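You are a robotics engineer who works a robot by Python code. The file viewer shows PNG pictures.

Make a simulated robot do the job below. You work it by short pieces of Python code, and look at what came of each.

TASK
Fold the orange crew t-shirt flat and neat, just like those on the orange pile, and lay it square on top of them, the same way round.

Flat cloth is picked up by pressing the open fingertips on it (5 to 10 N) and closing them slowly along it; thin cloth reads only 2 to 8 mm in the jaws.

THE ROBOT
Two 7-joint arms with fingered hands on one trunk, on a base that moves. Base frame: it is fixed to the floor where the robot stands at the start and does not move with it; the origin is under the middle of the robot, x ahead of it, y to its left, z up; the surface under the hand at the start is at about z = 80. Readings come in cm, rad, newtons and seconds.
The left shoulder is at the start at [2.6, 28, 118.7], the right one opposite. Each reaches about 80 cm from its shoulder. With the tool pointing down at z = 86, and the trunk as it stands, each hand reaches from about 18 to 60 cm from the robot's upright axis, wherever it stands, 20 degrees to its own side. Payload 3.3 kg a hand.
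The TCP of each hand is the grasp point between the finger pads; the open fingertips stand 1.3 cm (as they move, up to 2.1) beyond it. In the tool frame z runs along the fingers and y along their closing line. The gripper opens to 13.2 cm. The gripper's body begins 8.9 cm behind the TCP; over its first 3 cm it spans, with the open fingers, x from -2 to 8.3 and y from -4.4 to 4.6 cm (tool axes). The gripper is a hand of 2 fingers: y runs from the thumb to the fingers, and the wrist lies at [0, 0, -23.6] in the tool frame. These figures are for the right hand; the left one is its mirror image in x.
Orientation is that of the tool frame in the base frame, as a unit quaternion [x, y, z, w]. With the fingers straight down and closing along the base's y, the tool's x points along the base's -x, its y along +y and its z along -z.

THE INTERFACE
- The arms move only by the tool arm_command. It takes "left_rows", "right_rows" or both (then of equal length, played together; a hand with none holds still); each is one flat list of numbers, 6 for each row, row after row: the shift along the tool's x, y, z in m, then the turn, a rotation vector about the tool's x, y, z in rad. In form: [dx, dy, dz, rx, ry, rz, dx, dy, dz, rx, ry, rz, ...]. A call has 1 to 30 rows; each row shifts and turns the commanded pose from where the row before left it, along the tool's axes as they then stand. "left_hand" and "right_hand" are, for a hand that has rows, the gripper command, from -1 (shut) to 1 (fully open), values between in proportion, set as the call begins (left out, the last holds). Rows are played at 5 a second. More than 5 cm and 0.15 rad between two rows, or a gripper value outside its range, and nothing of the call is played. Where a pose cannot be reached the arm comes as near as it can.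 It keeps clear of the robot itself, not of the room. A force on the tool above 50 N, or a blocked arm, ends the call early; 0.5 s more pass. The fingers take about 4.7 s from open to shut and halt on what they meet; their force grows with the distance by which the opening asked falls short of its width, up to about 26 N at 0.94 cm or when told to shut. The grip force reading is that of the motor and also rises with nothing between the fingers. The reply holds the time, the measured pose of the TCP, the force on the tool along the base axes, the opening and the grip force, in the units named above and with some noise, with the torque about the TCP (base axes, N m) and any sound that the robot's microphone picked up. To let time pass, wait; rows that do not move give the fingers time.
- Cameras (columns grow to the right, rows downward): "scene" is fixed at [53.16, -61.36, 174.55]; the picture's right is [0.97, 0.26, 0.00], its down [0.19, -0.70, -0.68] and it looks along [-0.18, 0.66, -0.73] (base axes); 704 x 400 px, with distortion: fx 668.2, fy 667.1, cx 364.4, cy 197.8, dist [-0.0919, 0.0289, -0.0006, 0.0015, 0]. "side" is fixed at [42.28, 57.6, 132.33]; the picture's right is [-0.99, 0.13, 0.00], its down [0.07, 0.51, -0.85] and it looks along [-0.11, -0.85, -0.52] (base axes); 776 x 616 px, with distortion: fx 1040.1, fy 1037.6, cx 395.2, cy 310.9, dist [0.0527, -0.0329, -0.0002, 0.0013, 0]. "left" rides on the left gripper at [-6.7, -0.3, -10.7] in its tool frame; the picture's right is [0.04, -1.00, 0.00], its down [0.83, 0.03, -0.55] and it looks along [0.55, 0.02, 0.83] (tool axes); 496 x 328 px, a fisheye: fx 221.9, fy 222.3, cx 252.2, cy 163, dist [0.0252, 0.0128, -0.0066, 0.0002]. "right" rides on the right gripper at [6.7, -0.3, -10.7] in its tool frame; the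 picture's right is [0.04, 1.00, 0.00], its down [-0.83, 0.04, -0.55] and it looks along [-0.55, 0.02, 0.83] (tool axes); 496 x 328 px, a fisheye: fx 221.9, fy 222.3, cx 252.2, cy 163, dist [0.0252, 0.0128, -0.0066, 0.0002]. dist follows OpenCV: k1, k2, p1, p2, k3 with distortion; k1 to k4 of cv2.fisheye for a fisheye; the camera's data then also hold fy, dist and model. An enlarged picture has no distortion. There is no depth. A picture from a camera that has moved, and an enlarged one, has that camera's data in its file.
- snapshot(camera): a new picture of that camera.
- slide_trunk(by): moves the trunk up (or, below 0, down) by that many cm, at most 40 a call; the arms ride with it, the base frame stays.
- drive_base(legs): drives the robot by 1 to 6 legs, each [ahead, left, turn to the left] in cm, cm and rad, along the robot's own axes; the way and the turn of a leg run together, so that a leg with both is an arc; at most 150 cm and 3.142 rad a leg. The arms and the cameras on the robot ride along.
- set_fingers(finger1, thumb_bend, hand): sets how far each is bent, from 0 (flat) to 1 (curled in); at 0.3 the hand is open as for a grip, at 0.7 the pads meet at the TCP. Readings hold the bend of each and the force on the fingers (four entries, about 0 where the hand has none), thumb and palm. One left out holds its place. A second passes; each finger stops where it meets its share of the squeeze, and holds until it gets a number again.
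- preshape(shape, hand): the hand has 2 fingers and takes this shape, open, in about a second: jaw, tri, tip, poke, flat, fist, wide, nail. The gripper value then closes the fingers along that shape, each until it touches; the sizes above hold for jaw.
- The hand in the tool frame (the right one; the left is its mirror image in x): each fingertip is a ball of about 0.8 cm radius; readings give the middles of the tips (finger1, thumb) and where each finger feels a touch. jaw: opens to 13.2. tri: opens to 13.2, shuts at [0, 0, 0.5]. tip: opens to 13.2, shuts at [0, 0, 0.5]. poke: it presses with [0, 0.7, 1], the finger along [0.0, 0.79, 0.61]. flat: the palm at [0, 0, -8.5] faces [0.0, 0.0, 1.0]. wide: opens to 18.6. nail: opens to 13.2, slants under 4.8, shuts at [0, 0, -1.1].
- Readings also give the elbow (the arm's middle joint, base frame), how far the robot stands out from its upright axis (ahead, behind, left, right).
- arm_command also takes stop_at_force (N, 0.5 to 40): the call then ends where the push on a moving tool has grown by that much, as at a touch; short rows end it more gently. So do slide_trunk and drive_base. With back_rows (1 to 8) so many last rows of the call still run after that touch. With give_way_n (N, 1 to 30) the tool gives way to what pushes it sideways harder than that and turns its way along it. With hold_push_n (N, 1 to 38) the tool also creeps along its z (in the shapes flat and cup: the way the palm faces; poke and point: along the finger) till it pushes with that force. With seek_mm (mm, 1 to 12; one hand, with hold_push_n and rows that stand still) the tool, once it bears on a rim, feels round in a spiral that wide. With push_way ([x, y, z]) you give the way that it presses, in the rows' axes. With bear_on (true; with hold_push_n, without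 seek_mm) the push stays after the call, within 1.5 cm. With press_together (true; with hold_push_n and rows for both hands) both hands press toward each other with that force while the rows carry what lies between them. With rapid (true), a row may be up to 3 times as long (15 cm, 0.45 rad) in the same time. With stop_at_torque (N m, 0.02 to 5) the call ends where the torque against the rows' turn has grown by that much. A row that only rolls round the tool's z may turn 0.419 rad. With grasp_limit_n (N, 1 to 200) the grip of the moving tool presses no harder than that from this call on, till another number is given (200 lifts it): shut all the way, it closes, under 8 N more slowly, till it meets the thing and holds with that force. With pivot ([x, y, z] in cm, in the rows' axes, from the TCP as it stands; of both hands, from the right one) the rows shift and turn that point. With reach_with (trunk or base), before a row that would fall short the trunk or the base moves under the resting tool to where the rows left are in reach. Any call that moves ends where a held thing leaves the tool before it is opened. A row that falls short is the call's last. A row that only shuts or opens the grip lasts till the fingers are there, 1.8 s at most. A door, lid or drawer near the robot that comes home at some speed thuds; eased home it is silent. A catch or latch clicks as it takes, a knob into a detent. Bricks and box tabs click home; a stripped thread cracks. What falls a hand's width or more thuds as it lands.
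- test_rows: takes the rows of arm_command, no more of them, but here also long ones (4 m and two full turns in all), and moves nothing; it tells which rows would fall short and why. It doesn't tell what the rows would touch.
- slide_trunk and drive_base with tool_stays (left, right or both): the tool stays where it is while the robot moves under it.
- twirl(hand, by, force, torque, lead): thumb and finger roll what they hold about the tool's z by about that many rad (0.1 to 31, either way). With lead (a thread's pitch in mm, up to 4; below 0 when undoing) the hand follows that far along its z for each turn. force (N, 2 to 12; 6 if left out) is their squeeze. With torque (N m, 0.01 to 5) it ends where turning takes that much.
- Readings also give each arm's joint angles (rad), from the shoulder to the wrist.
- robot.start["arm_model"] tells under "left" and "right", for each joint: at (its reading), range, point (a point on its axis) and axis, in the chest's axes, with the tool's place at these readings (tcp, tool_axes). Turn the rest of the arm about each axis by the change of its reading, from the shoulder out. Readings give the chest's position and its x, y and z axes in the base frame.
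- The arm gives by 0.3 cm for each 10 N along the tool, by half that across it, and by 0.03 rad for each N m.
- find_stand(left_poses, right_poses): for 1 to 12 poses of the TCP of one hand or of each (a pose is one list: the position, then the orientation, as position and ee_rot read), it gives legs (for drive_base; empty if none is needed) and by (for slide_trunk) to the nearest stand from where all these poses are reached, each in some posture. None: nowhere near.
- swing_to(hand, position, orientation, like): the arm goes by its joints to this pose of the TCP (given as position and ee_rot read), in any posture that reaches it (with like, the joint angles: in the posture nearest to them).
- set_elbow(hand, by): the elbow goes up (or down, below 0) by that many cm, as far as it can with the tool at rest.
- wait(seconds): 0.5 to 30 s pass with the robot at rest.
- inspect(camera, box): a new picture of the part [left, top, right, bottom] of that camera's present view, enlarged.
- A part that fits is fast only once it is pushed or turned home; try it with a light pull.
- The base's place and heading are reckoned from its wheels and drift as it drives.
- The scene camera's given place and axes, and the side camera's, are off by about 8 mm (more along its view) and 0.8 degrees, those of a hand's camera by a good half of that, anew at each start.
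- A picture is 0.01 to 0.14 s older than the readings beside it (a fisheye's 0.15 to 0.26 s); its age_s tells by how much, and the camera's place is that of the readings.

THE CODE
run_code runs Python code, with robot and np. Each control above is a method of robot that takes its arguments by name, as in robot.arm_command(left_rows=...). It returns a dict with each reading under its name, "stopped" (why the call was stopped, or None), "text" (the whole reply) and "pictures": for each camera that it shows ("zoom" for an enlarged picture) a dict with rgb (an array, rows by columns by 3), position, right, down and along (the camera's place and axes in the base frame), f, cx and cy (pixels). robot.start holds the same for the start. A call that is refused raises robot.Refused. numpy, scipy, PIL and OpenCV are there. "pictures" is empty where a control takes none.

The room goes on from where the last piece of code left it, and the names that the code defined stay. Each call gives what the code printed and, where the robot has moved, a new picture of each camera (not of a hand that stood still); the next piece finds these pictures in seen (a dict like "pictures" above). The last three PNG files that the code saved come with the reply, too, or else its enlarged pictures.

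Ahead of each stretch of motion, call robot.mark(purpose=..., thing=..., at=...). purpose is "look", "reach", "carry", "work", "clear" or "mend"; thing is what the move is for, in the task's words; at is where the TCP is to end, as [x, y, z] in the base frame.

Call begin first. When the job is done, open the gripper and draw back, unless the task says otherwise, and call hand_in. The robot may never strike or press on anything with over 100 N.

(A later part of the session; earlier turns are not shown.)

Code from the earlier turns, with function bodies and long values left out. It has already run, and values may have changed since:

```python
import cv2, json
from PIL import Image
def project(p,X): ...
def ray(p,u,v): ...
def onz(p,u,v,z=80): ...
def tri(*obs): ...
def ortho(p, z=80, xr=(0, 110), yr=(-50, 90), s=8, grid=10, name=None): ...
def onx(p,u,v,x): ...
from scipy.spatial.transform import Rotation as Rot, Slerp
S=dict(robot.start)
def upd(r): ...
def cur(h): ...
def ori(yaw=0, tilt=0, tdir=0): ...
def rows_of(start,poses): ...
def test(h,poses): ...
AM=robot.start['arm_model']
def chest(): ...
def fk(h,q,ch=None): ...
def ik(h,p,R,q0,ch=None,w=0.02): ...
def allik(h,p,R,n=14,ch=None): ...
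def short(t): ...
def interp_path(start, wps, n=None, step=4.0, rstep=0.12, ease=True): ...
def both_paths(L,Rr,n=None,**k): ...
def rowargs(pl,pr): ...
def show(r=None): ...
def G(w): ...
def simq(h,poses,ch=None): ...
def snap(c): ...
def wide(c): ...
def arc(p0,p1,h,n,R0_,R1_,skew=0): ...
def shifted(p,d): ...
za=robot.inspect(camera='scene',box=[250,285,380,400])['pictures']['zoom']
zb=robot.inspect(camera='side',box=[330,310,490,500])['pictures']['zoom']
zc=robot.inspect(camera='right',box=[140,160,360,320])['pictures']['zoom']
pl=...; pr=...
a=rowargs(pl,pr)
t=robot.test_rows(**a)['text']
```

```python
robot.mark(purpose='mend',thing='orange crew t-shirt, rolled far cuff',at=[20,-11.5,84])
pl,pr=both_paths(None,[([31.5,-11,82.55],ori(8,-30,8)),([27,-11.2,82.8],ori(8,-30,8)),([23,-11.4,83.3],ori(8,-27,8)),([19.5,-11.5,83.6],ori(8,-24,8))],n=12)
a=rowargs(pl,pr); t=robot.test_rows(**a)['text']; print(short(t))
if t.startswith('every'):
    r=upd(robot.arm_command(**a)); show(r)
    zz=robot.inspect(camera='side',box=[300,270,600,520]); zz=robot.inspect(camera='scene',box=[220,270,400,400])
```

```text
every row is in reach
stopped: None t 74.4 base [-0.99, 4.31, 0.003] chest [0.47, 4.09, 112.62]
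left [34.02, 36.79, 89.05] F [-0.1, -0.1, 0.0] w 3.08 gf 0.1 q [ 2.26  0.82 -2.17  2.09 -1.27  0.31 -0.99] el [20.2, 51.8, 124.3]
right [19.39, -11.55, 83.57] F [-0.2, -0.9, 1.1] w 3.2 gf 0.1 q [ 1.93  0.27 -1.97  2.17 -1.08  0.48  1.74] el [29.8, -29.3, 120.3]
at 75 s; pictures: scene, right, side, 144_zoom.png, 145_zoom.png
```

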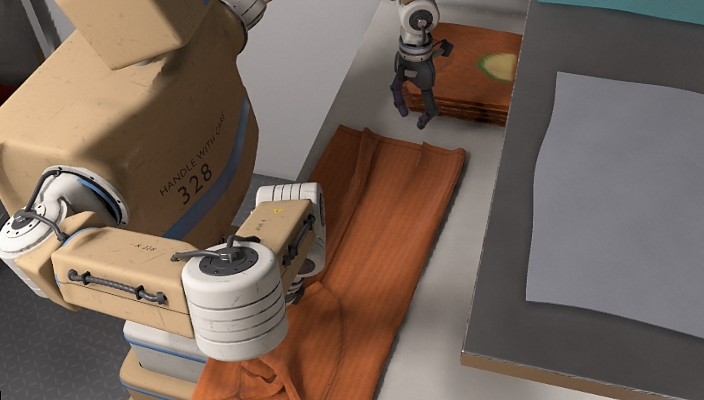

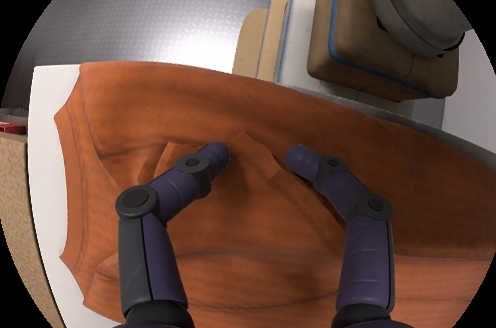

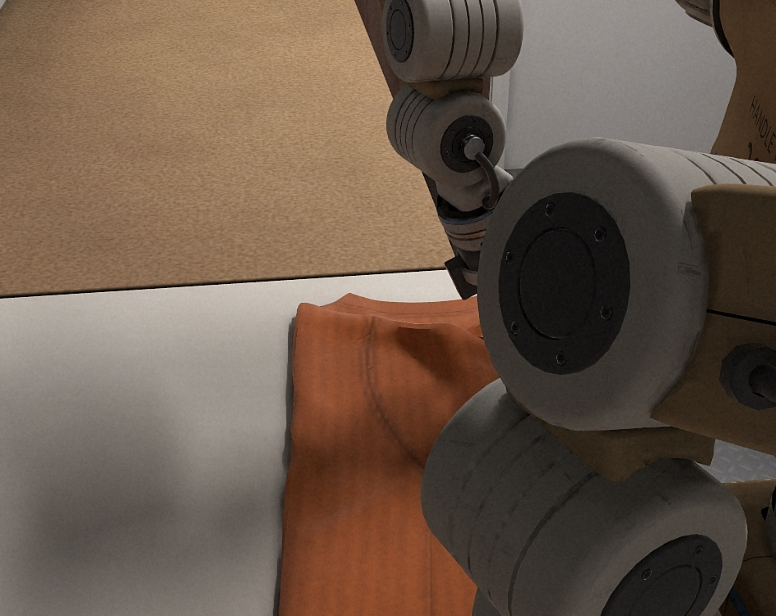

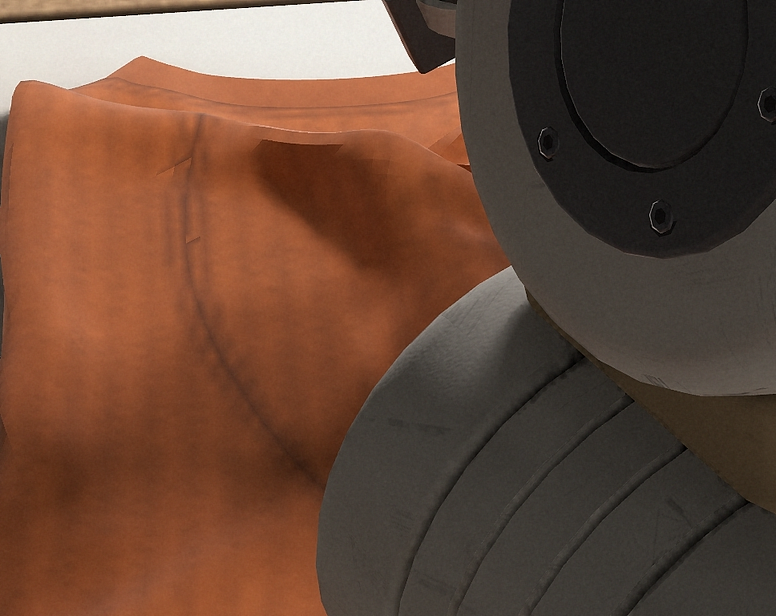

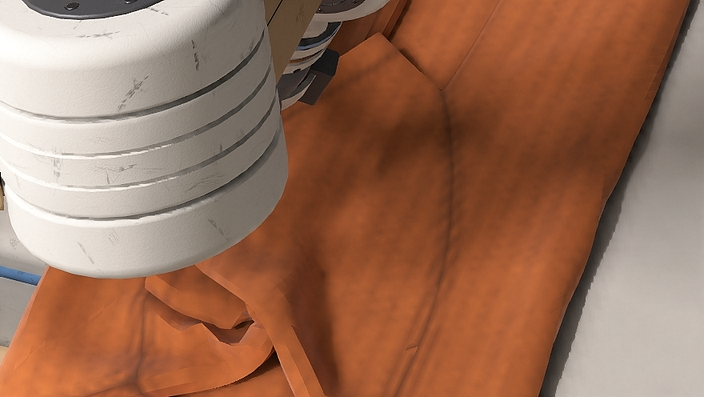

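```python
import os
fs=sorted(os.listdir('.')); print(fs)
```

```text
['.link', '.mark', '.new', '.shown', 'a.png', 'b.png', 'c.png', 'left0.png', 'now.json', 'o_l.png', 'o_r.png', 'o_s.png', 'pics', 'printed.txt', 'right0.png', 'scene0.png']
at 75 s; pictures: none, as the robot has not moved
```

```python
fs=sorted(os.listdir('pics')); print([f for f in fs if 'left' in f or 'right' in f or 'zoom' in f][:70])
im=Image.open('pics/'+[f for f in fs if 'zoom' in f][0]); print(im.info)
```

```text
['000_left.json', '000_left.png', '000_right.json', '000_right.png', '001_left.json', '001_left.png', '001_right.json', '001_right.png', '002_zoom.json', '002_zoom.png', '003_zoom.json', '003_zoom.png', '004_zoom.json', '004_zoom.png', '005_zoom.json', '005_zoom.png', '006_zoom.json', '006_zoom.png', '007_zoom.json', '007_zoom.png', '011_left.json', '011_left.png', '011_right.json', '011_right.png', '018_left.json', '018_left.png', '018_right.json', '018_right.png', '027_zoom.json', '027_zoom.png', '028_zoom.json', '028_zoom.png', '029_left.json', '029_left.png', '029_right.json', '029_right.png', '034_left.json', '034_left.png', '034_right.json', '034_right.png', '039_left.json', '039_left.png', '039_right.json', '039_right.png', '041_zoom.json', '041_zoom.png', '042_zoom.json', '042_zoom.png', '045_left.json', '045_left.png', '045_right.json', '045_right.png', '048_left.json', '048_left.png', '048_right.json', '048_right.png', '050_zoom.json', '050_zoom.png', '051_zoom.json', '051_zoom.png', '052_zoom.json', '052_zoom.png', '053_left.json', '053_left.png', '053_right.json', '053_right.png', '055_left.json', '055_left.png', '055_right.json', '055_right.png']
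Traceback (most recent call last):
  File "code43", line 3, in <module>
    im=Image.open('pics/'+[f for f in fs if 'zoom' in f][0]); print(im.info)
PIL.UnidentifiedImageError: cannot identify image file 'pics/002_zoom.json'
at 75 s; pictures: none, as the robot has not moved
```

```python
def load(n):
    d=json.load(open(f'pics/{n}.json')); d={k:(np.array(v) if isinstance(v,list) else v) for k,v in d.items()}
    d['rgb']=np.array(Image.open(f'pics/{n}.png').convert('RGB')); return d
for f in fs:
    if f.endswith('.json') and ('zoom' in f or 'left' in f or 'right' in f) and 54<int(f[:3])<68:
        d=load(f[:-5]); print(f,d.get('position'),d.get('f'))
```

```text
055_left.json [24.88 43.45 94.43] 221.9
055_right.json [ 17.79 -23.44  94.57] 221.9
056_zoom.json [ 17.79 -23.44  94.57] 115.6
058_zoom.json [  4.03 -23.41  94.54] 115.6
059_zoom.json [11.05 43.52 94.45] 115.6
062_left.json [11.05 43.52 94.45] 221.9
062_right.json [  4.01 -23.41  94.55] 221.9
065_left.json [21.19 43.39 93.46] 221.9
065_right.json [ 28.44 -23.44  93.63] 221.9
067_zoom.json [ 42.28  57.6  132.33] 2134.3
at 75 s; pictures: none, as the robot has not moved
```

```python
w59=load('059_zoom'); w58=load('058_zoom')
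Image.fromarray(cv2.resize(w59['rgb'],None,fx=2.2,fy=2.2,interpolation=cv2.INTER_CUBIC)).save('a.png')
ortho(w59,z=0,xr=(-70,50),yr=(-10,110),s=7,grid=10,name='b.png')
ortho(w58,z=0,xr=(-70,50),yr=(-80,40),s=7,grid=10,name='c.png');
```

```text
at 75 s; pictures: a.png, b.png, c.png
```

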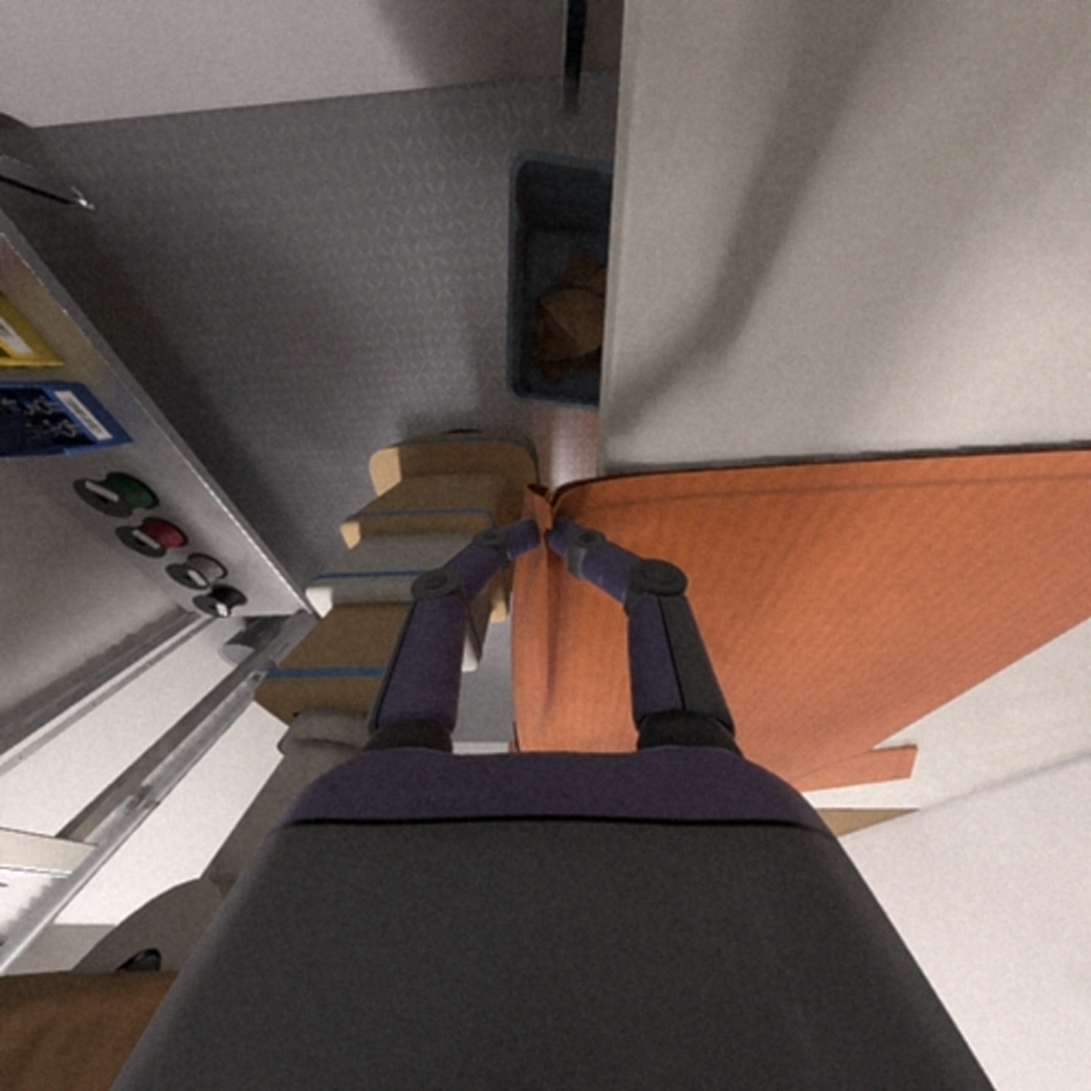

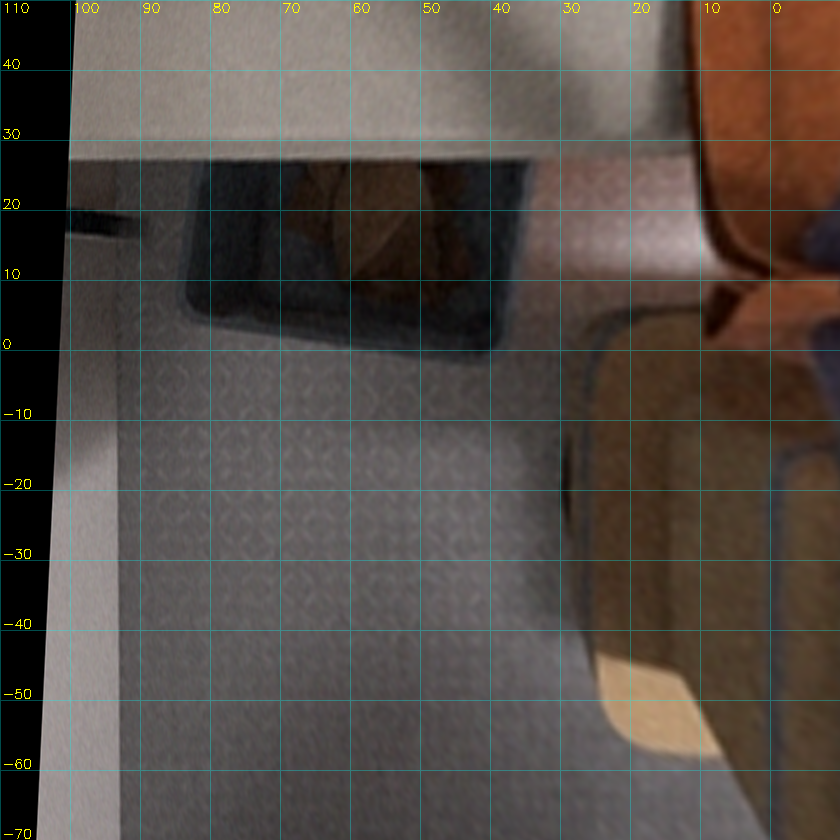

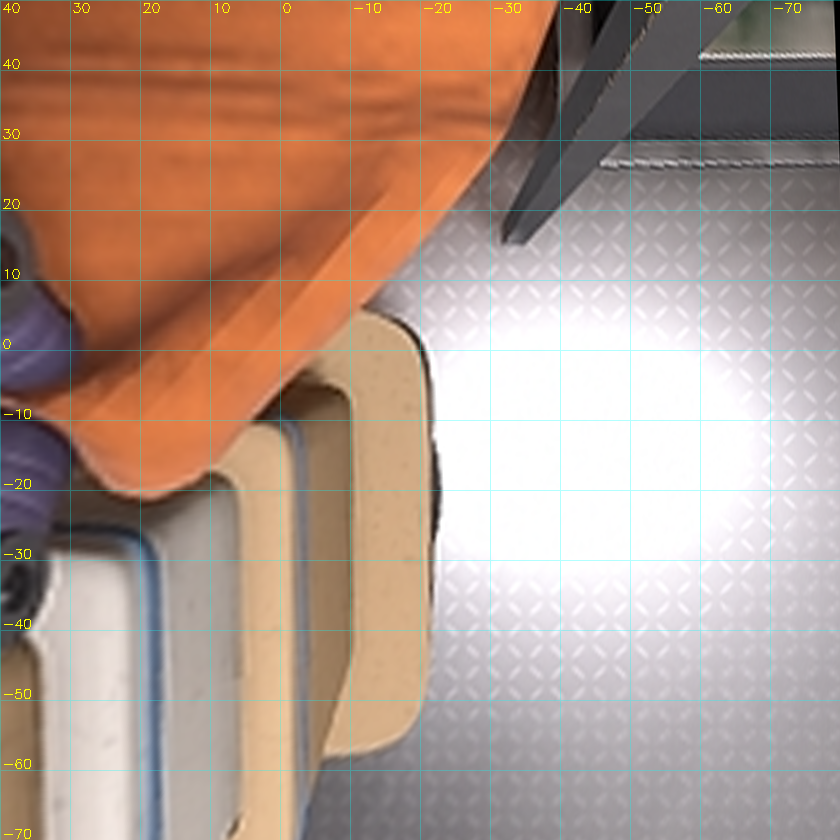

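```python
wl=wide('left'); wr=wide('right')
ortho(wl,z=80.6,xr=(5,55),yr=(-35,50),s=13,grid=5,name='a.png')
ortho(wr,z=80.6,xr=(5,55),yr=(-40,20),s=15,grid=5,name='b.png')
from matplotlib.path import Path as _P
```

```text
Traceback (most recent call last):
  File "code46", line 5, in <module>
    from matplotlib.path import Path as _P
ModuleNotFoundError: No module named 'matplotlib'
at 75 s; pictures: a.png, b.png
```

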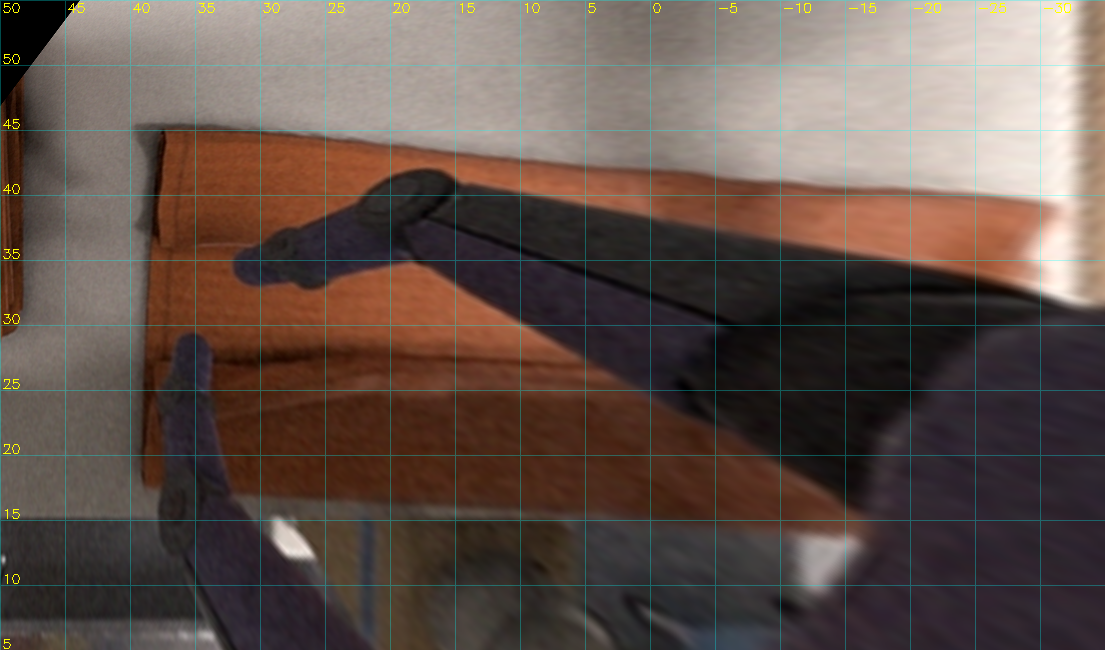

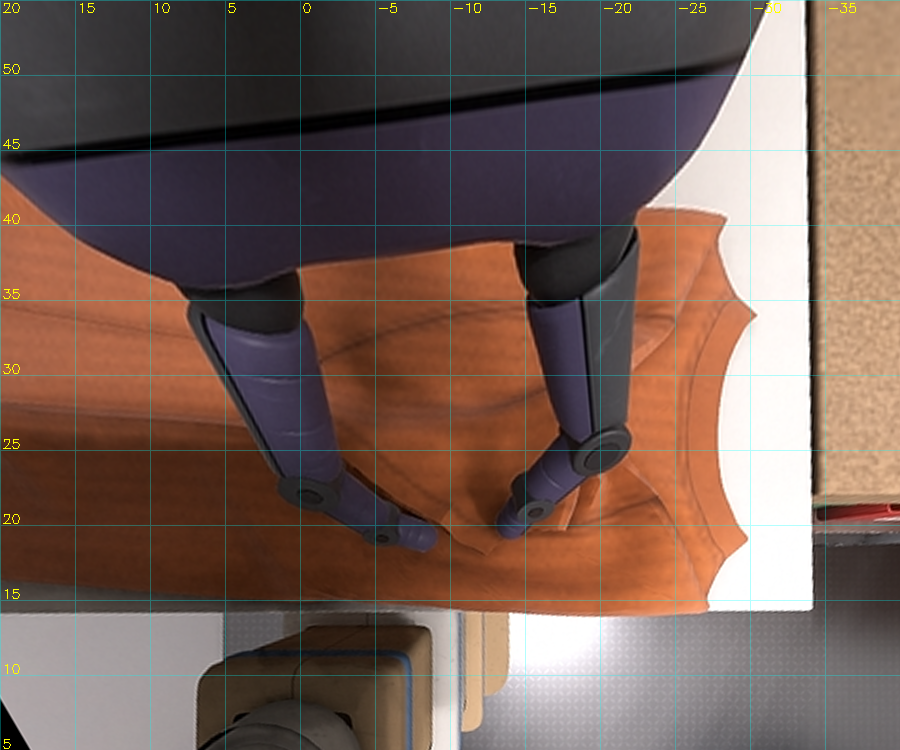

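```python
def base(): return np.array(S['robot x, y, heading'],float)
def R2(a): return np.array([[np.cos(a),-np.sin(a)],[np.sin(a),np.cos(a)]])
def leg_to(b0,b1):
    ph=b1[2]-b0[2]; k=np.sinc(ph/2/np.pi); d=R2(-(b0[2]+ph/2))@(np.array(b1[:2])-np.array(b0[:2]))/k
    return [float(d[0]),float(d[1]),float(ph)]
def leg_path(b0,leg,n=20):
    out=[]
    for s in np.linspace(0,1,n+1):
        ph=leg[2]*s; d=R2(b0[2]+ph/2)@np.array(leg[:2])*s*np.sinc(ph/2/np.pi); out.append(np.r_[np.array(b0[:2])+d,b0[2]+ph])
    return out
def seg(a,b,n=25): return np.linspace(a,b,n)
OBS={'bin':np.r_[seg([0.5,39.5],[32,35]),seg([0.5,39.5],[5,75])],'leg':np.r_[seg([15,-31.5],[15,-35.5],4),seg([15,-31.5],[19,-31.5],4)]}
def clear(b,hx=26.5,hy=26.2,r=8):
    out={}
    for k,P in OBS.items():
        q=np.abs((P-np.array(b[:2]))@R2(b[2]))-np.array([hx-r,hy-r])
        out[k]=float((np.linalg.norm(np.maximum(q,0),axis=1)+np.minimum(q.max(1),0)-r).min())
    return out
def pclear(b0,b1):
    cs=[clear(b) for b in leg_path(b0,leg_to(b0,b1))]; return {k:round(min(c[k] for c in cs),1) for k in OBS}
def moved(pose,bfrom,bto):
    # the pose that has the same place on the robot at stand bto as 'pose' has at stand bfrom
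    p,R=pose; p=np.array(p,float); d=bto[2]-bfrom[2]
    return np.r_[np.array(bto[:2])+R2(d)@(p[:2]-np.array(bfrom[:2])),p[2]], Rot.from_euler('z',d)*R
def emu(bplan,L,Rr,**k):
    b=base()
    return both_paths([moved(w,bplan,b) for w in L] if L else None,[moved(w,bplan,b) for w in Rr] if Rr else None,**k)
def tst(pl,pr):
    t=robot.test_rows(**rowargs(pl,pr))['text']; return [l[:230] for l in t.split('\n') if 'fingertips' not in l]
YA=-3.9
for B in ([-19,17,np.radians(38)],[-19,17,np.radians(32)],[-20,18,np.radians(44)]):
  print(B,clear(B),pclear(base(),B),pclear(B,[B[0]-3.5,B[1]-46,B[2]]))
  for tl in (28,):
    OL=ori(180+YA,tl,YA); OR=ori(YA,tl,YA)
    L=[([22.1,35.4,89],OL),([22.1,35.4,82],OL),([21.4,25,102],OL),([21,17,83],OL)]
    Rr=[([40,34.4,89],OR),([40,34.4,82],OR),([39.3,24,102],OR),([38.9,16,83],OR)]
    pl,pr=emu(B,L,Rr,n=30,ease=False)
    print(tl,tst(pl,pr))
    for h,pp in(('left',pl),('right',pr)):
        qs=simq(h,pp); print(h,[(q.round(1).tolist(),round(e,1)) for q,e in qs[13::5]])
```

```text
[-19, 17, np.float64(0.6632251157578453)] {'bin': 2.7185928901583907, 'leg': 32.9510117109984} {'bin': -5.5, 'leg': 9.7} {'bin': 2.7, 'leg': 3.7}
28 ["left hand would fall short: row 20, 21, 22, 23, 24, 25, 26, 27, 28, 29, 30 (row 20: the arm would meet the robot's body; short by 2.2 cm and 0.0 rad; no clear posture reaches the last pose from here; it does with the base -14.1 cm"]
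left [([1.9, -0.2, -1.7, 1.3, -1.1, -0.0, 0.7], np.float64(0.0)), ([1.8, -0.3, -1.8, 1.3, -1.1, -0.2, 0.9], np.float64(0.0)), ([2.3, -0.4, -1.7, 1.3, -1.0, 0.3, 1.2], np.float64(2.4)), ([1.7, -0.4, -1.5, 1.5, -1.2, -0.4, 1.0], np.float64(6.9))]
right [([2.0, -0.1, -2.3, 1.1, -1.2, 0.2, 1.8], np.float64(0.0)), ([2.1, 0.1, -2.3, 1.3, -1.2, 0.1, 1.9], np.float64(0.0)), ([2.4, 0.3, -2.2, 1.6, -1.4, 0.2, 1.8], np.float64(0.0)), ([2.2, 0.5, -2.3, 1.9, -1.2, -0.1, 2.0], np.float64(0.0))]
[-19, 17, np.float64(0.5585053606381855)] {'bin': 1.960121320297418, 'leg': 32.94758764751563} {'bin': -5.3, 'leg': 9.7} {'bin': 2.0, 'leg': 3.9}
28 ["left hand would fall short: row 22, 23, 24, 25, 26, 27, 28, 29, 30 (row 22: the arm would meet the robot's body; short by 2.1 cm and 0.0 rad; no clear posture reaches the last pose from here; it does with the base 0.0 cm ahead and"]
left [([1.9, -0.1, -1.8, 1.5, -1.1, -0.1, 0.8], np.float64(0.0)), ([1.8, -0.1, -1.8, 1.5, -1.1, -0.2, 1.0], np.float64(0.0)), ([2.3, -0.4, -1.7, 1.3, -1.1, 0.3, 1.2], np.float64(0.3)), ([1.7, -0.4, -1.5, 1.4, -1.3, -0.4, 1.1], np.float64(4.9))]
right [([1.9, -0.3, -2.4, 0.8, -1.1, 0.4, 1.7], np.float64(0.0)), ([2.0, -0.1, -2.3, 1.1, -1.2, 0.3, 1.8], np.float64(0.0)), ([2.4, 0.2, -2.2, 1.5, -1.3, 0.3, 1.8], np.float64(0.0)), ([2.2, 0.4, -2.3, 1.8, -1.1, -0.1, 2.0], np.float64(0.0))]
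[-20, 18, np.float64(0.767944870877505)] {'bin': 3.1816208718107895, 'leg': 33.72036308282814} {'bin': -5.9, 'leg': 9.7} {'bin': 3.2, 'leg': 5.0}
28 ["left hand would fall short: row 11, 12, 13, 14, 15, 16, 17, 18, 19, 20, 21, 22, 23, 24, 25, 26, 27, 28, 29, 30 (row 11: the arm would meet the robot's body; short by 2.3 cm and 0.105 rad; no clear posture reaches the last pose fro"]
left [([1.8, -0.4, -1.6, 1.1, -1.2, -0.1, 0.5], np.float64(0.8)), ([1.6, -0.4, -1.5, 1.1, -1.2, -0.3, 0.6], np.float64(1.3)), ([2.3, -0.4, -1.7, 1.4, -0.9, 0.2, 1.1], np.float64(5.4)), ([1.6, -0.4, -1.5, 1.5, -1.1, -0.4, 0.8], np.float64(9.7))]
right [([2.0, 0.2, -2.3, 1.3, -1.2, 0.1, 1.9], np.float64(0.0)), ([2.1, 0.3, -2.3, 1.5, -1.2, 0.0, 2.0], np.float64(0.0)), ([2.5, 0.5, -2.2, 1.8, -1.4, 0.2, 1.9], np.float64(0.0)), ([2.2, 0.7, -2.4, 2.1, -1.3, -0.2, 2.1], np.float64(0.0))]
at 75 s; pictures: scene, side
```

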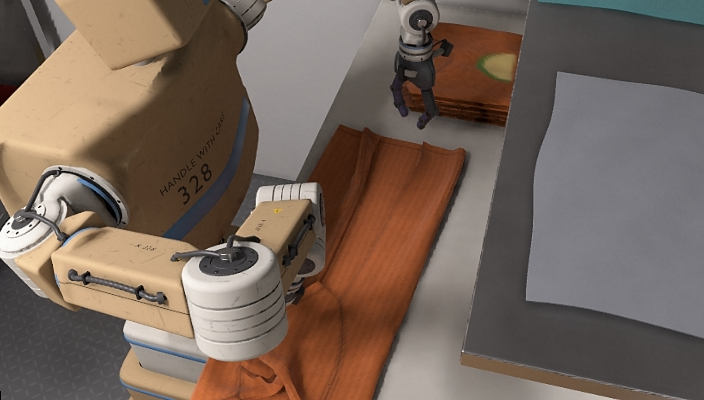

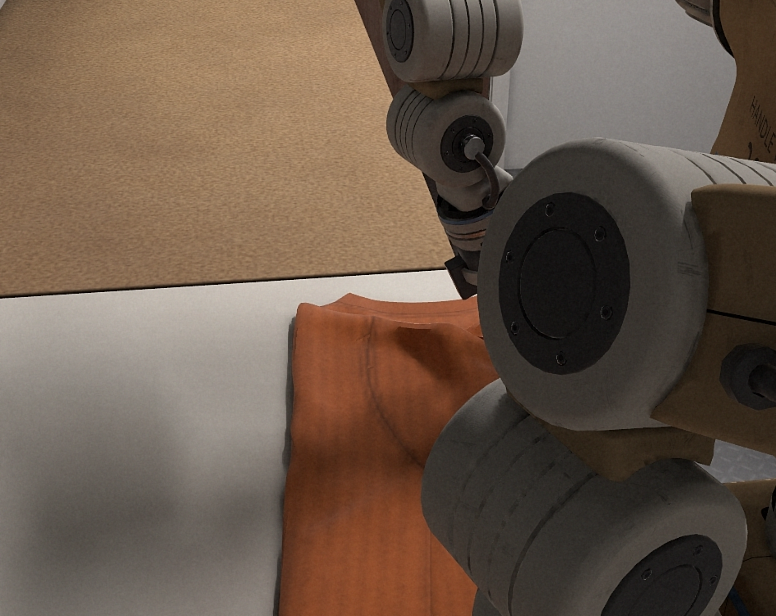

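```python
def rod(a,t):
    K=np.array([[0,-a[2],a[1]],[a[2],0,-a[0]],[-a[1],a[0],0]]); return np.eye(3)+np.sin(t)*K+(1-np.cos(t))*K@K
MM={h:(np.array(AM[h]['point']),np.array([np.array(a)/np.linalg.norm(a) for a in AM[h]['axis']]),np.array(AM[h]['at']),np.array(AM[h]['tcp']),np.array(AM[h]['tool_axes']).T,np.array(AM[h]['range'])) for h in('left','right')}
def fkj(h,q):
    P,A,at,tc,T,_=MM[h]; R=np.eye(3); t=np.zeros(3); ps=[]; ax=[]
    for i in range(7):
        ps.append(R@P[i]+t); ax.append(R@A[i]); Ri=rod(A[i],q[i]-at[i]); t=R@(P[i]-Ri@P[i])+t; R=R@Ri
    p=R@tc+t; ps=np.array(ps); ax=np.array(ax)
    return p,R@T,np.vstack([np.cross(ax,p-ps).T,30*ax.T]),ps
def chest_at(b,dz=0):
    z=112.55+dz; pit=0.053-0.0037*dz; Rz=Rot.from_euler('z',b[2]).as_matrix()
    return np.r_[np.array(b[:2])+R2(b[2])@np.array([1.5-0.07*dz,-0.1]),z], Rz@Rot.from_euler('y',pit).as_matrix()
def fik(h,p,R,q,ch,mg=0.08,it=40):
    cp,cR=ch; p=cR.T@(np.array(p,float)-cp); Rm=cR.T@R.as_matrix(); rg=MM[h][5]; lo=rg[:,0]+mg; hi=rg[:,1]-mg; lo=lo.copy(); lo[3]=0.4; lo[1]=-0.25; hi=hi.copy(); hi[3]=2.48
    q=np.clip(q,lo,hi)
    for k in range(it):
        a,b,J,ps=fkj(h,q); E=Rm@b.T; w=0.5*np.array([E[2,1]-E[1,2],E[0,2]-E[2,0],E[1,0]-E[0,1]]); s=np.linalg.norm(w); an=np.arctan2(s,(np.trace(E)-1)/2)
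        e=np.r_[p-a,30*w*(an/max(s,1e-9))]; n=np.linalg.norm(e)
        if n<0.05: break
        if n>10: e=e*10/n
        fr=np.ones(7,bool)
        for _ in range(3):
            Jf=J*fr; dq=Jf.T@np.linalg.solve(Jf@Jf.T+1.0*np.eye(6),e)
            bad=((q<=lo+1e-6)&(dq<0))|((q>=hi-1e-6)&(dq>0))
            if not bad.any(): break
            fr&=~bad
        q=np.clip(q+dq,lo,hi)
    return q,n,(ps@cR.T+cp)
QN={'left':np.array([1.9,0.5,-2.0,1.6,-1.1,0.1,0.]),'right':np.array([1.9,0.4,-2.0,1.6,-1.1,0.1,0.5])}
def okp(h,p,R,b,dz=0):
    q,n,ps=fik(h,p,R,QN[h],chest_at(b,dz)); return n<0.3
import time; t0=time.time()
for th,xb in ((10,-22),(18,-20),(25,-19),(30,-19)):
  for tl in (15,25,35):
    b=[xb,0,np.radians(th)]; res=[]
    for z in (82,101):
        ys=[y for y in range(-20,30,2) if okp('left',[22.1,y+1,z],ori(180+YA,tl,YA),b) and okp('right',[40,y,z],ori(YA,tl,YA),b)]
        res.append((min(ys),max(ys)) if ys else None)
    print('Lnear',th,xb,tl,res)
print(time.time()-t0)
```

```text
Lnear 10 -22 15 [None, None]
Lnear 10 -22 25 [None, None]
Lnear 10 -22 35 [(2, 6), (0, 0)]
Lnear 18 -20 15 [None, None]
Lnear 18 -20 25 [(6, 6), None]
Lnear 18 -20 35 [(4, 12), (4, 6)]
Lnear 25 -19 15 [None, None]
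Lnear 25 -19 25 [(10, 12), (10, 10)]
Lnear 25 -19 35 [(8, 18), (8, 12)]
Lnear 30 -19 15 [None, None]
Lnear 30 -19 25 [(12, 16), (12, 14)]
Lnear 30 -19 35 [(10, 20), (10, 14)]
4.7075207233428955
at 75 s; pictures: none, as the robot has not moved
```

```python
B1=np.array([-20,16.3,np.radians(29)]); Bm=np.array([-17.5,5.5,np.radians(14)])
print(clear(B1),pclear(base(),Bm),pclear(Bm,B1),pclear(B1,B1+[-3.2,-46,0]))
for yl in (0,180):
    OL=ori(yl+YA,35,YA); OR=ori(YA,35,YA)
    b=base()
    L=[moved(w,B1,b) for w in [([22.1,35.4,89],OL),([22.1,35.4,82],OL),([21.7,30,99],OL),([21.3,24.5,83.5],OL)]]
    Rr=[([22,-12,88],ori(5,-15,5))]+[moved(w,B1,b) for w in [([40,34.4,89],OR),([40,34.4,82],OR),([39.6,29,99],OR),([39.2,23.5,83.5],OR)]]
    pl1,pr1=both_paths(L[:1],Rr[:2],n=18,ease=False)
    pl=pl1+interp_path(pl1[-1],L[1:],n=12,ease=False); pr=pr1+interp_path(pr1[-1],Rr[2:],n=12,ease=False)
    print(yl,L[0][0],Rr[1][0],tst(pl,pr))
    for h,pp in(('left',pl),('right',pr)):
        qs=simq(h,pp); print(h,[(q.round(1).tolist(),round(float(e),1)) for q,e in qs[17::4]])
```

```text
{'bin': 2.6772871860726326, 'leg': 32.57515870988492} {'bin': 4.3, 'leg': 9.7} {'bin': 1.6, 'leg': 17.9} {'bin': 2.7, 'leg': 4.8}
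0 [45.10226178  0.74301192 89.        ] [60.30173474 -8.76414442 89.        ] ['left hand would fall short: row 27, 30 (row 27: the arm would meet the other arm; short by 1.4 cm and 0.0 rad; the last pose is in reach with the trunk moved by -30.0 cm; with reach_with the robot looks for a place from which the ', "right hand would fall short: row 18, 19, 25, 26, 27 (row 18: the arm would meet the robot's body; short by 2.8 cm and 0.052 rad; another posture of the arm reaches the last pose; with reach_with the robot looks for a place from wh"]
left [([2.1, -0.1, -2.0, 1.7, -0.8, -0.2, -1.9], 0.0), ([2.0, -0.1, -2.1, 1.7, -0.8, -0.2, -1.9], 0.0), ([2.3, -0.2, -1.8, 1.6, -1.0, 0.0, -1.8], 0.0), ([1.8, -0.4, -1.9, 1.5, -1.0, -0.4, -1.8], 0.0)]
right [([1.8, -0.4, -2.3, 0.5, -1.2, 0.1, 1.5], 0.6), ([1.6, -0.3, -1.4, 0.4, -1.3, -0.8, 1.1], 0.0), ([1.5, -0.2, -0.1, 0.6, -1.4, -2.0, 0.6], 2.4), ([0.8, 0.2, -0.7, 1.5, 0.0, -1.8, -0.5], 0.0)]
180 [45.10226178  0.74301192 89.        ] [60.30173474 -8.76414442 89.        ] ["left hand would fall short: row 30 (row 30: the arm would meet the robot's body; short by 4.8 cm and 0.0 rad; the last pose is in reach with the trunk moved by 5.0 cm; with reach_with the robot looks for a place from which the row", "right hand would fall short: row 18, 19, 25, 26, 27 (row 18: the arm would meet the robot's body; short by 2.8 cm and 0.052 rad; another posture of the arm reaches the last pose; with reach_with the robot looks for a place from wh"]
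left [([1.9, 0.0, -1.8, 1.7, -1.0, -0.3, 1.1], 0.0), ([1.8, -0.0, -1.8, 1.7, -1.0, -0.4, 1.1], 0.0), ([2.1, -0.2, -1.6, 1.6, -1.2, -0.1, 1.2], 0.0), ([1.8, -0.4, -1.9, 1.5, -1.0, -0.4, 1.3], 0.0)]
right [([1.8, -0.4, -2.3, 0.5, -1.2, 0.1, 1.5], 0.6), ([1.6, -0.3, -1.4, 0.4, -1.3, -0.8, 1.1], 0.0), ([1.5, -0.2, -0.1, 0.6, -1.4, -2.0, 0.6], 2.4), ([0.8, 0.2, -0.7, 1.5, 0.0, -1.8, -0.5], 0.0)]
at 75 s; pictures: scene, side
```

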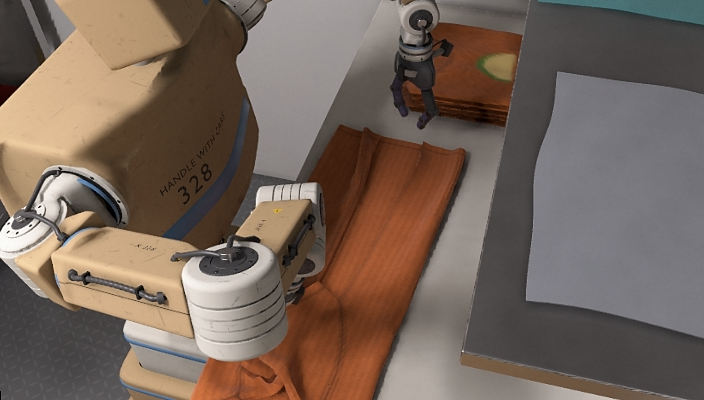

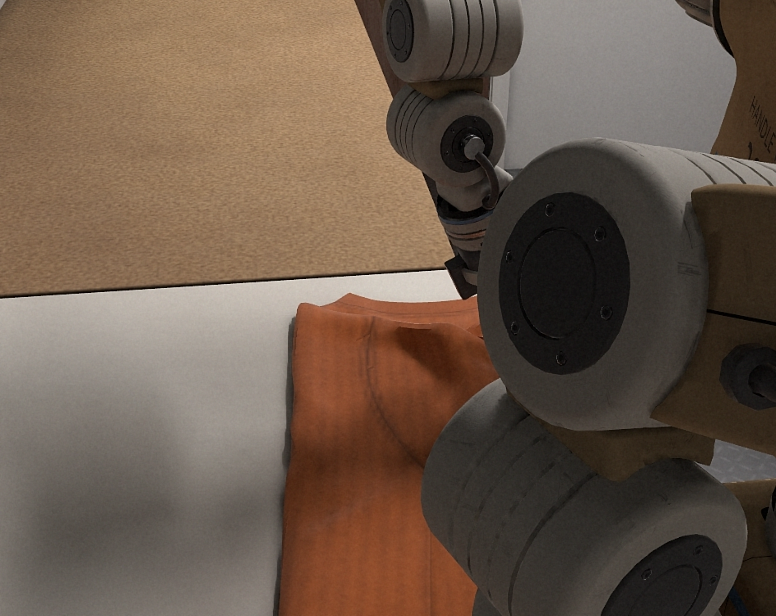

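```python
def rx(d): return Rot.from_euler('x',d,degrees=True)
for B1,tl in ((np.array([-19,15.8,np.radians(32)]),35),(np.array([-18,15,np.radians(35)]),33),(np.array([-19,16.5,np.radians(34)]),36)):
  print(B1,clear(B1),pclear(B1,B1+[-3.0,-42,0]))
  for yl in (0,):
    OL=ori(yl+YA,tl,YA); OR=ori(YA,tl,YA); b=base()
    L=[moved(w,B1,b) for w in [([22.1,35.4,87],OL),([22.1,35.4,82],OL),([21.7,27.5,100],rx(-18)*OL),([21.2,20.5,83.5],rx(-32)*OL)]]
    Rr=[([22,-12,88],ori(5,-15,5))]+[moved(w,B1,b) for w in [([40,34.4,87],OR),([40,34.4,82],OR),([39.6,26.5,100],OR),([39.1,19.5,83.5],OR)]]
    pl1,pr1=both_paths(L[:1],Rr[:2],n=18,ease=False)
    pl=pl1+interp_path(pl1[-1],L[1:],n=12,ease=False); pr=pr1+interp_path(pr1[-1],Rr[2:],n=12,ease=False)
    print(yl,tst(pl,pr))
```

```text
[-19.          15.8          0.55850536] {'bin': 2.596024437377263, 'leg': 31.92992993212792} {'bin': 2.6, 'leg': 3.7}
0 ["right hand would fall short: row 18 (row 18: the arm would meet the robot's body; short by 0.4 cm and 0.017 rad; another posture of the arm reaches the last pose; with reach_with the robot looks for a place from which the rows are"]
[-18.          15.           0.61086524] {'bin': 2.7069355099469767, 'leg': 30.81859245902264} {'bin': 2.7, 'leg': 2.4}
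0 ['every row is in reach']
[-19.          16.5          0.59341195] {'bin': 2.527669444650492, 'leg': 32.606362200647396} {'bin': 2.5, 'leg': 3.6}
0 ['every row is in reach']
at 75 s; pictures: scene, side
```

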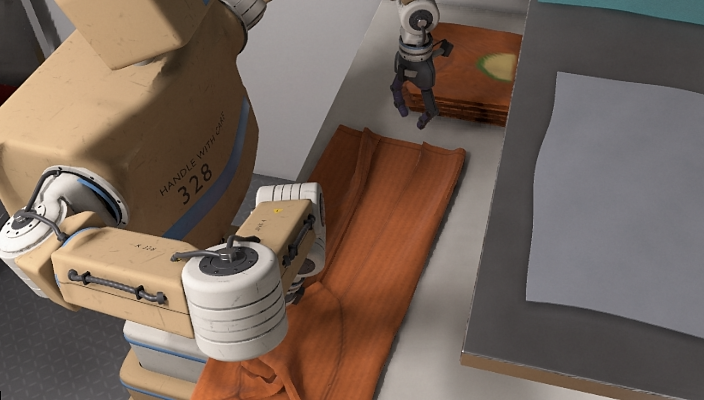

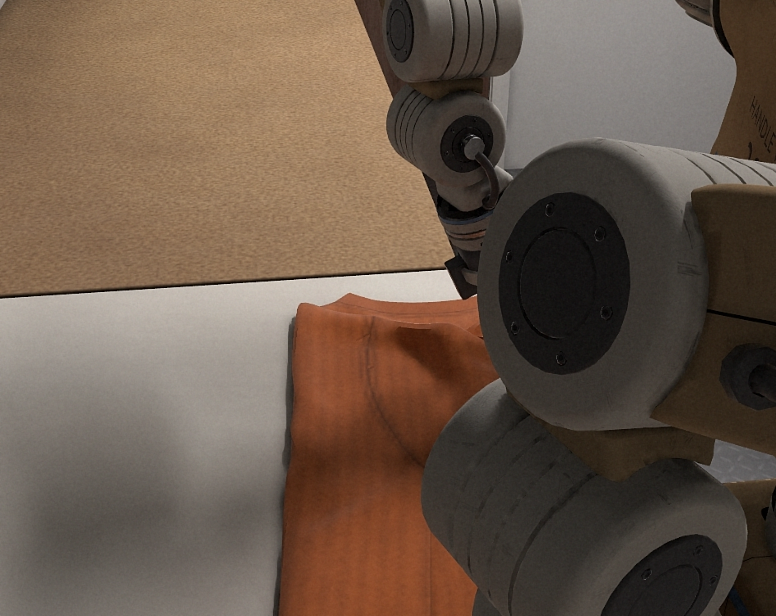

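```python
B1=np.array([-18.7,15.8,np.radians(34.5)]); Bm=np.array([-17.5,5.0,np.radians(15)])
print(clear(B1),pclear(base(),Bm),pclear(Bm,B1))
OL=ori(YA,35,YA); OR=ori(YA,35,YA); b=base()
L=[moved(([22.1,35.0,88],OL),B1,b)]; Rr=[([20.5,-11.8,88],ori(6,-20,6)),moved(([39.5,34.0,88],OR),B1,b)]
pl,pr=both_paths(L,Rr); t=tst(pl,pr); print(len(pl),t)
if t[0].startswith('every'):
    robot.mark(purpose='reach',thing='orange crew t-shirt, hem corners',at=[40,34.4,82])
    r=upd(robot.arm_command(**rowargs(pl,pr),left_hand=G(4),right_hand=G(4))); show(r)
    zz=robot.inspect(camera='scene',box=[180,270,400,400]); zz=robot.inspect(camera='left',box=[100,0,496,250])
```

```text
{'bin': 2.747050636661239, 'leg': 31.8690589061882} {'bin': 4.6, 'leg': 9.7} {'bin': 2.1, 'leg': 17.7}
19 ['every row is in reach']
stopped: None t 79.8 base [-0.98, 4.31, 0.003] chest [0.57, 3.98, 112.56]
left [43.5, -2.82, 87.79] F [-0.3, -0.6, -0.1] w 3.99 gf 0.1 q [ 2.02 -0.13 -2.02  1.68 -0.79 -0.22 -1.97] el [28.8, 25.6, 122.6]
right [57.43, -13.43, 88.06] F [-0.6, 0.9, -0.7] w 3.96 gf 0.1 q [ 1.94 -0.21 -2.32  1.01 -1.22  0.1   1.87] el [29.3, -15.9, 119.6]
at 80 s; pictures: scene, right, left, side, 162_zoom.png, 163_zoom.png
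```

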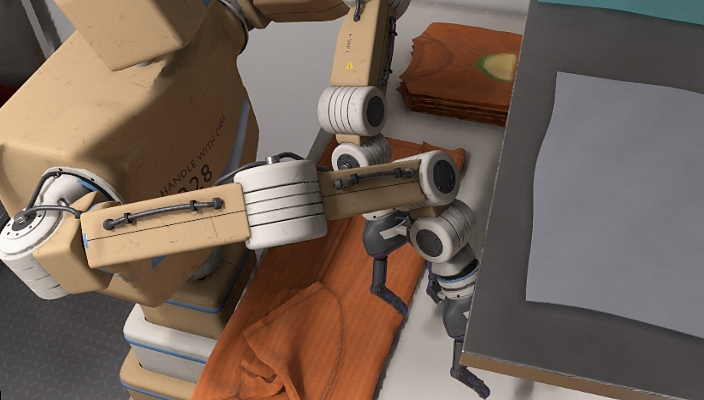

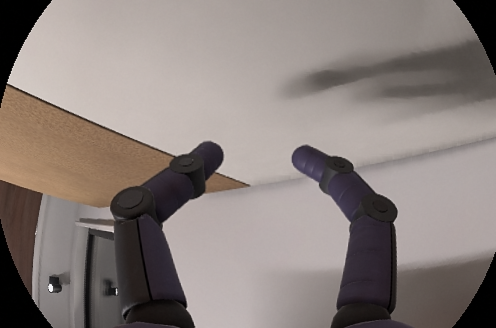

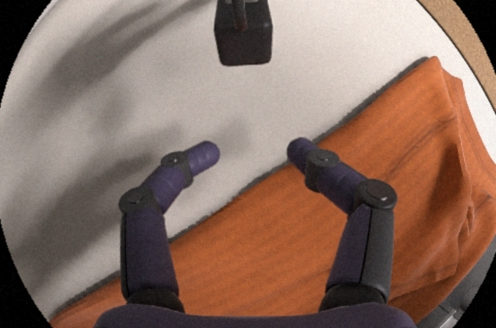

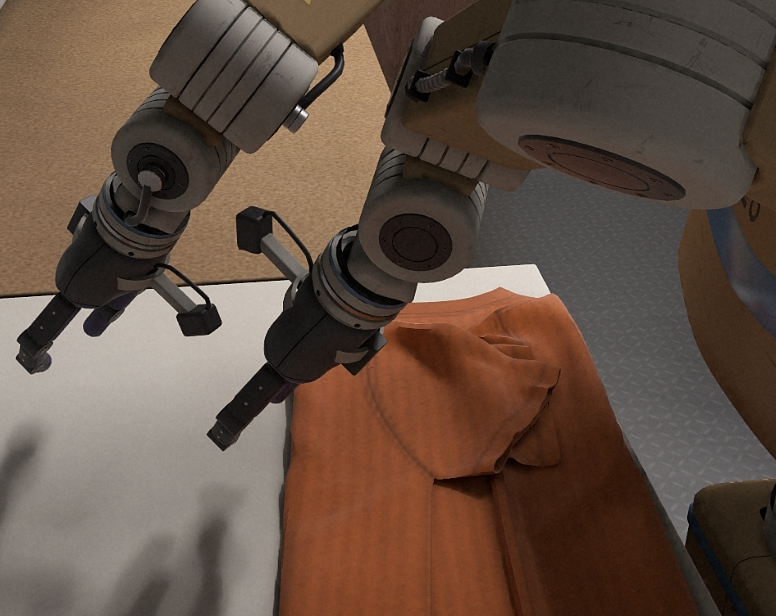

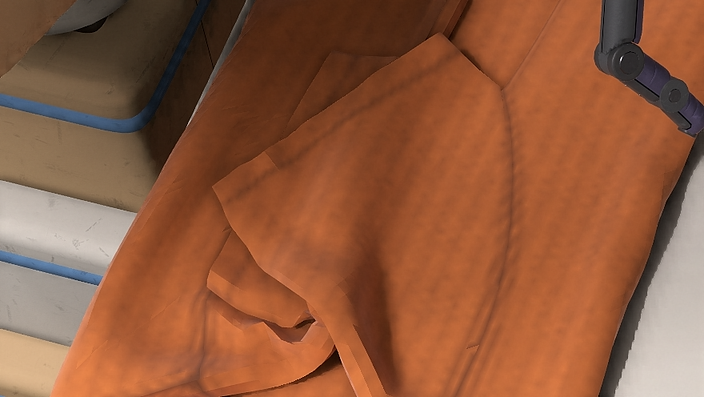

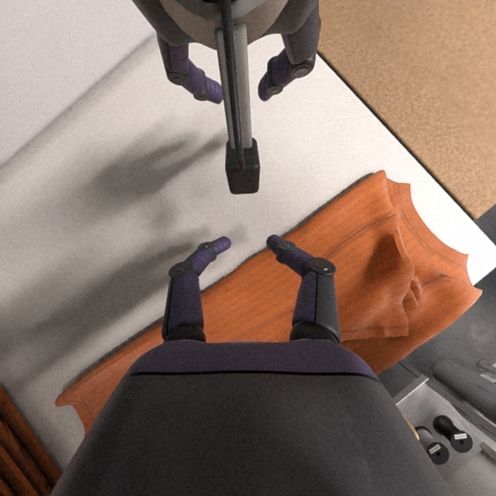

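```python
r=upd(robot.drive_base(legs=[leg_to(base(),Bm),leg_to(Bm,B1)])); show(r); print(r['text'].split('\n')[0:2])
wl=wide('left'); ortho(wl,z=80.6,xr=(5,55),yr=(10,60),s=18,grid=5,name='a.png')
ortho(snap('right'),z=80.6,xr=(25,55),yr=(20,50),s=24,grid=5,name='b.png');
```

```text
stopped: None t 82.7 base [-18.86, 15.38, 0.595] chest [-17.2, 16.33, 112.56]
left [22.15, 34.74, 87.76] F [0.0, -0.6, 0.0] w 3.99 gf 0.1 q [ 2.02 -0.13 -2.02  1.68 -0.79 -0.22 -1.97] el [-6.0, 50.0, 122.61]
right [39.63, 33.78, 88.04] F [-0.7, 0.3, -0.5] w 3.96 gf 0.0 q [ 1.94 -0.21 -2.32  1.   -1.22  0.1   1.87] el [17.8, 15.9, 119.6]
['time_s: 82.7', 'left_position: [22.15, 34.74, 87.76]']
at 83 s; pictures: scene, right, left, side, a.png, b.png
```

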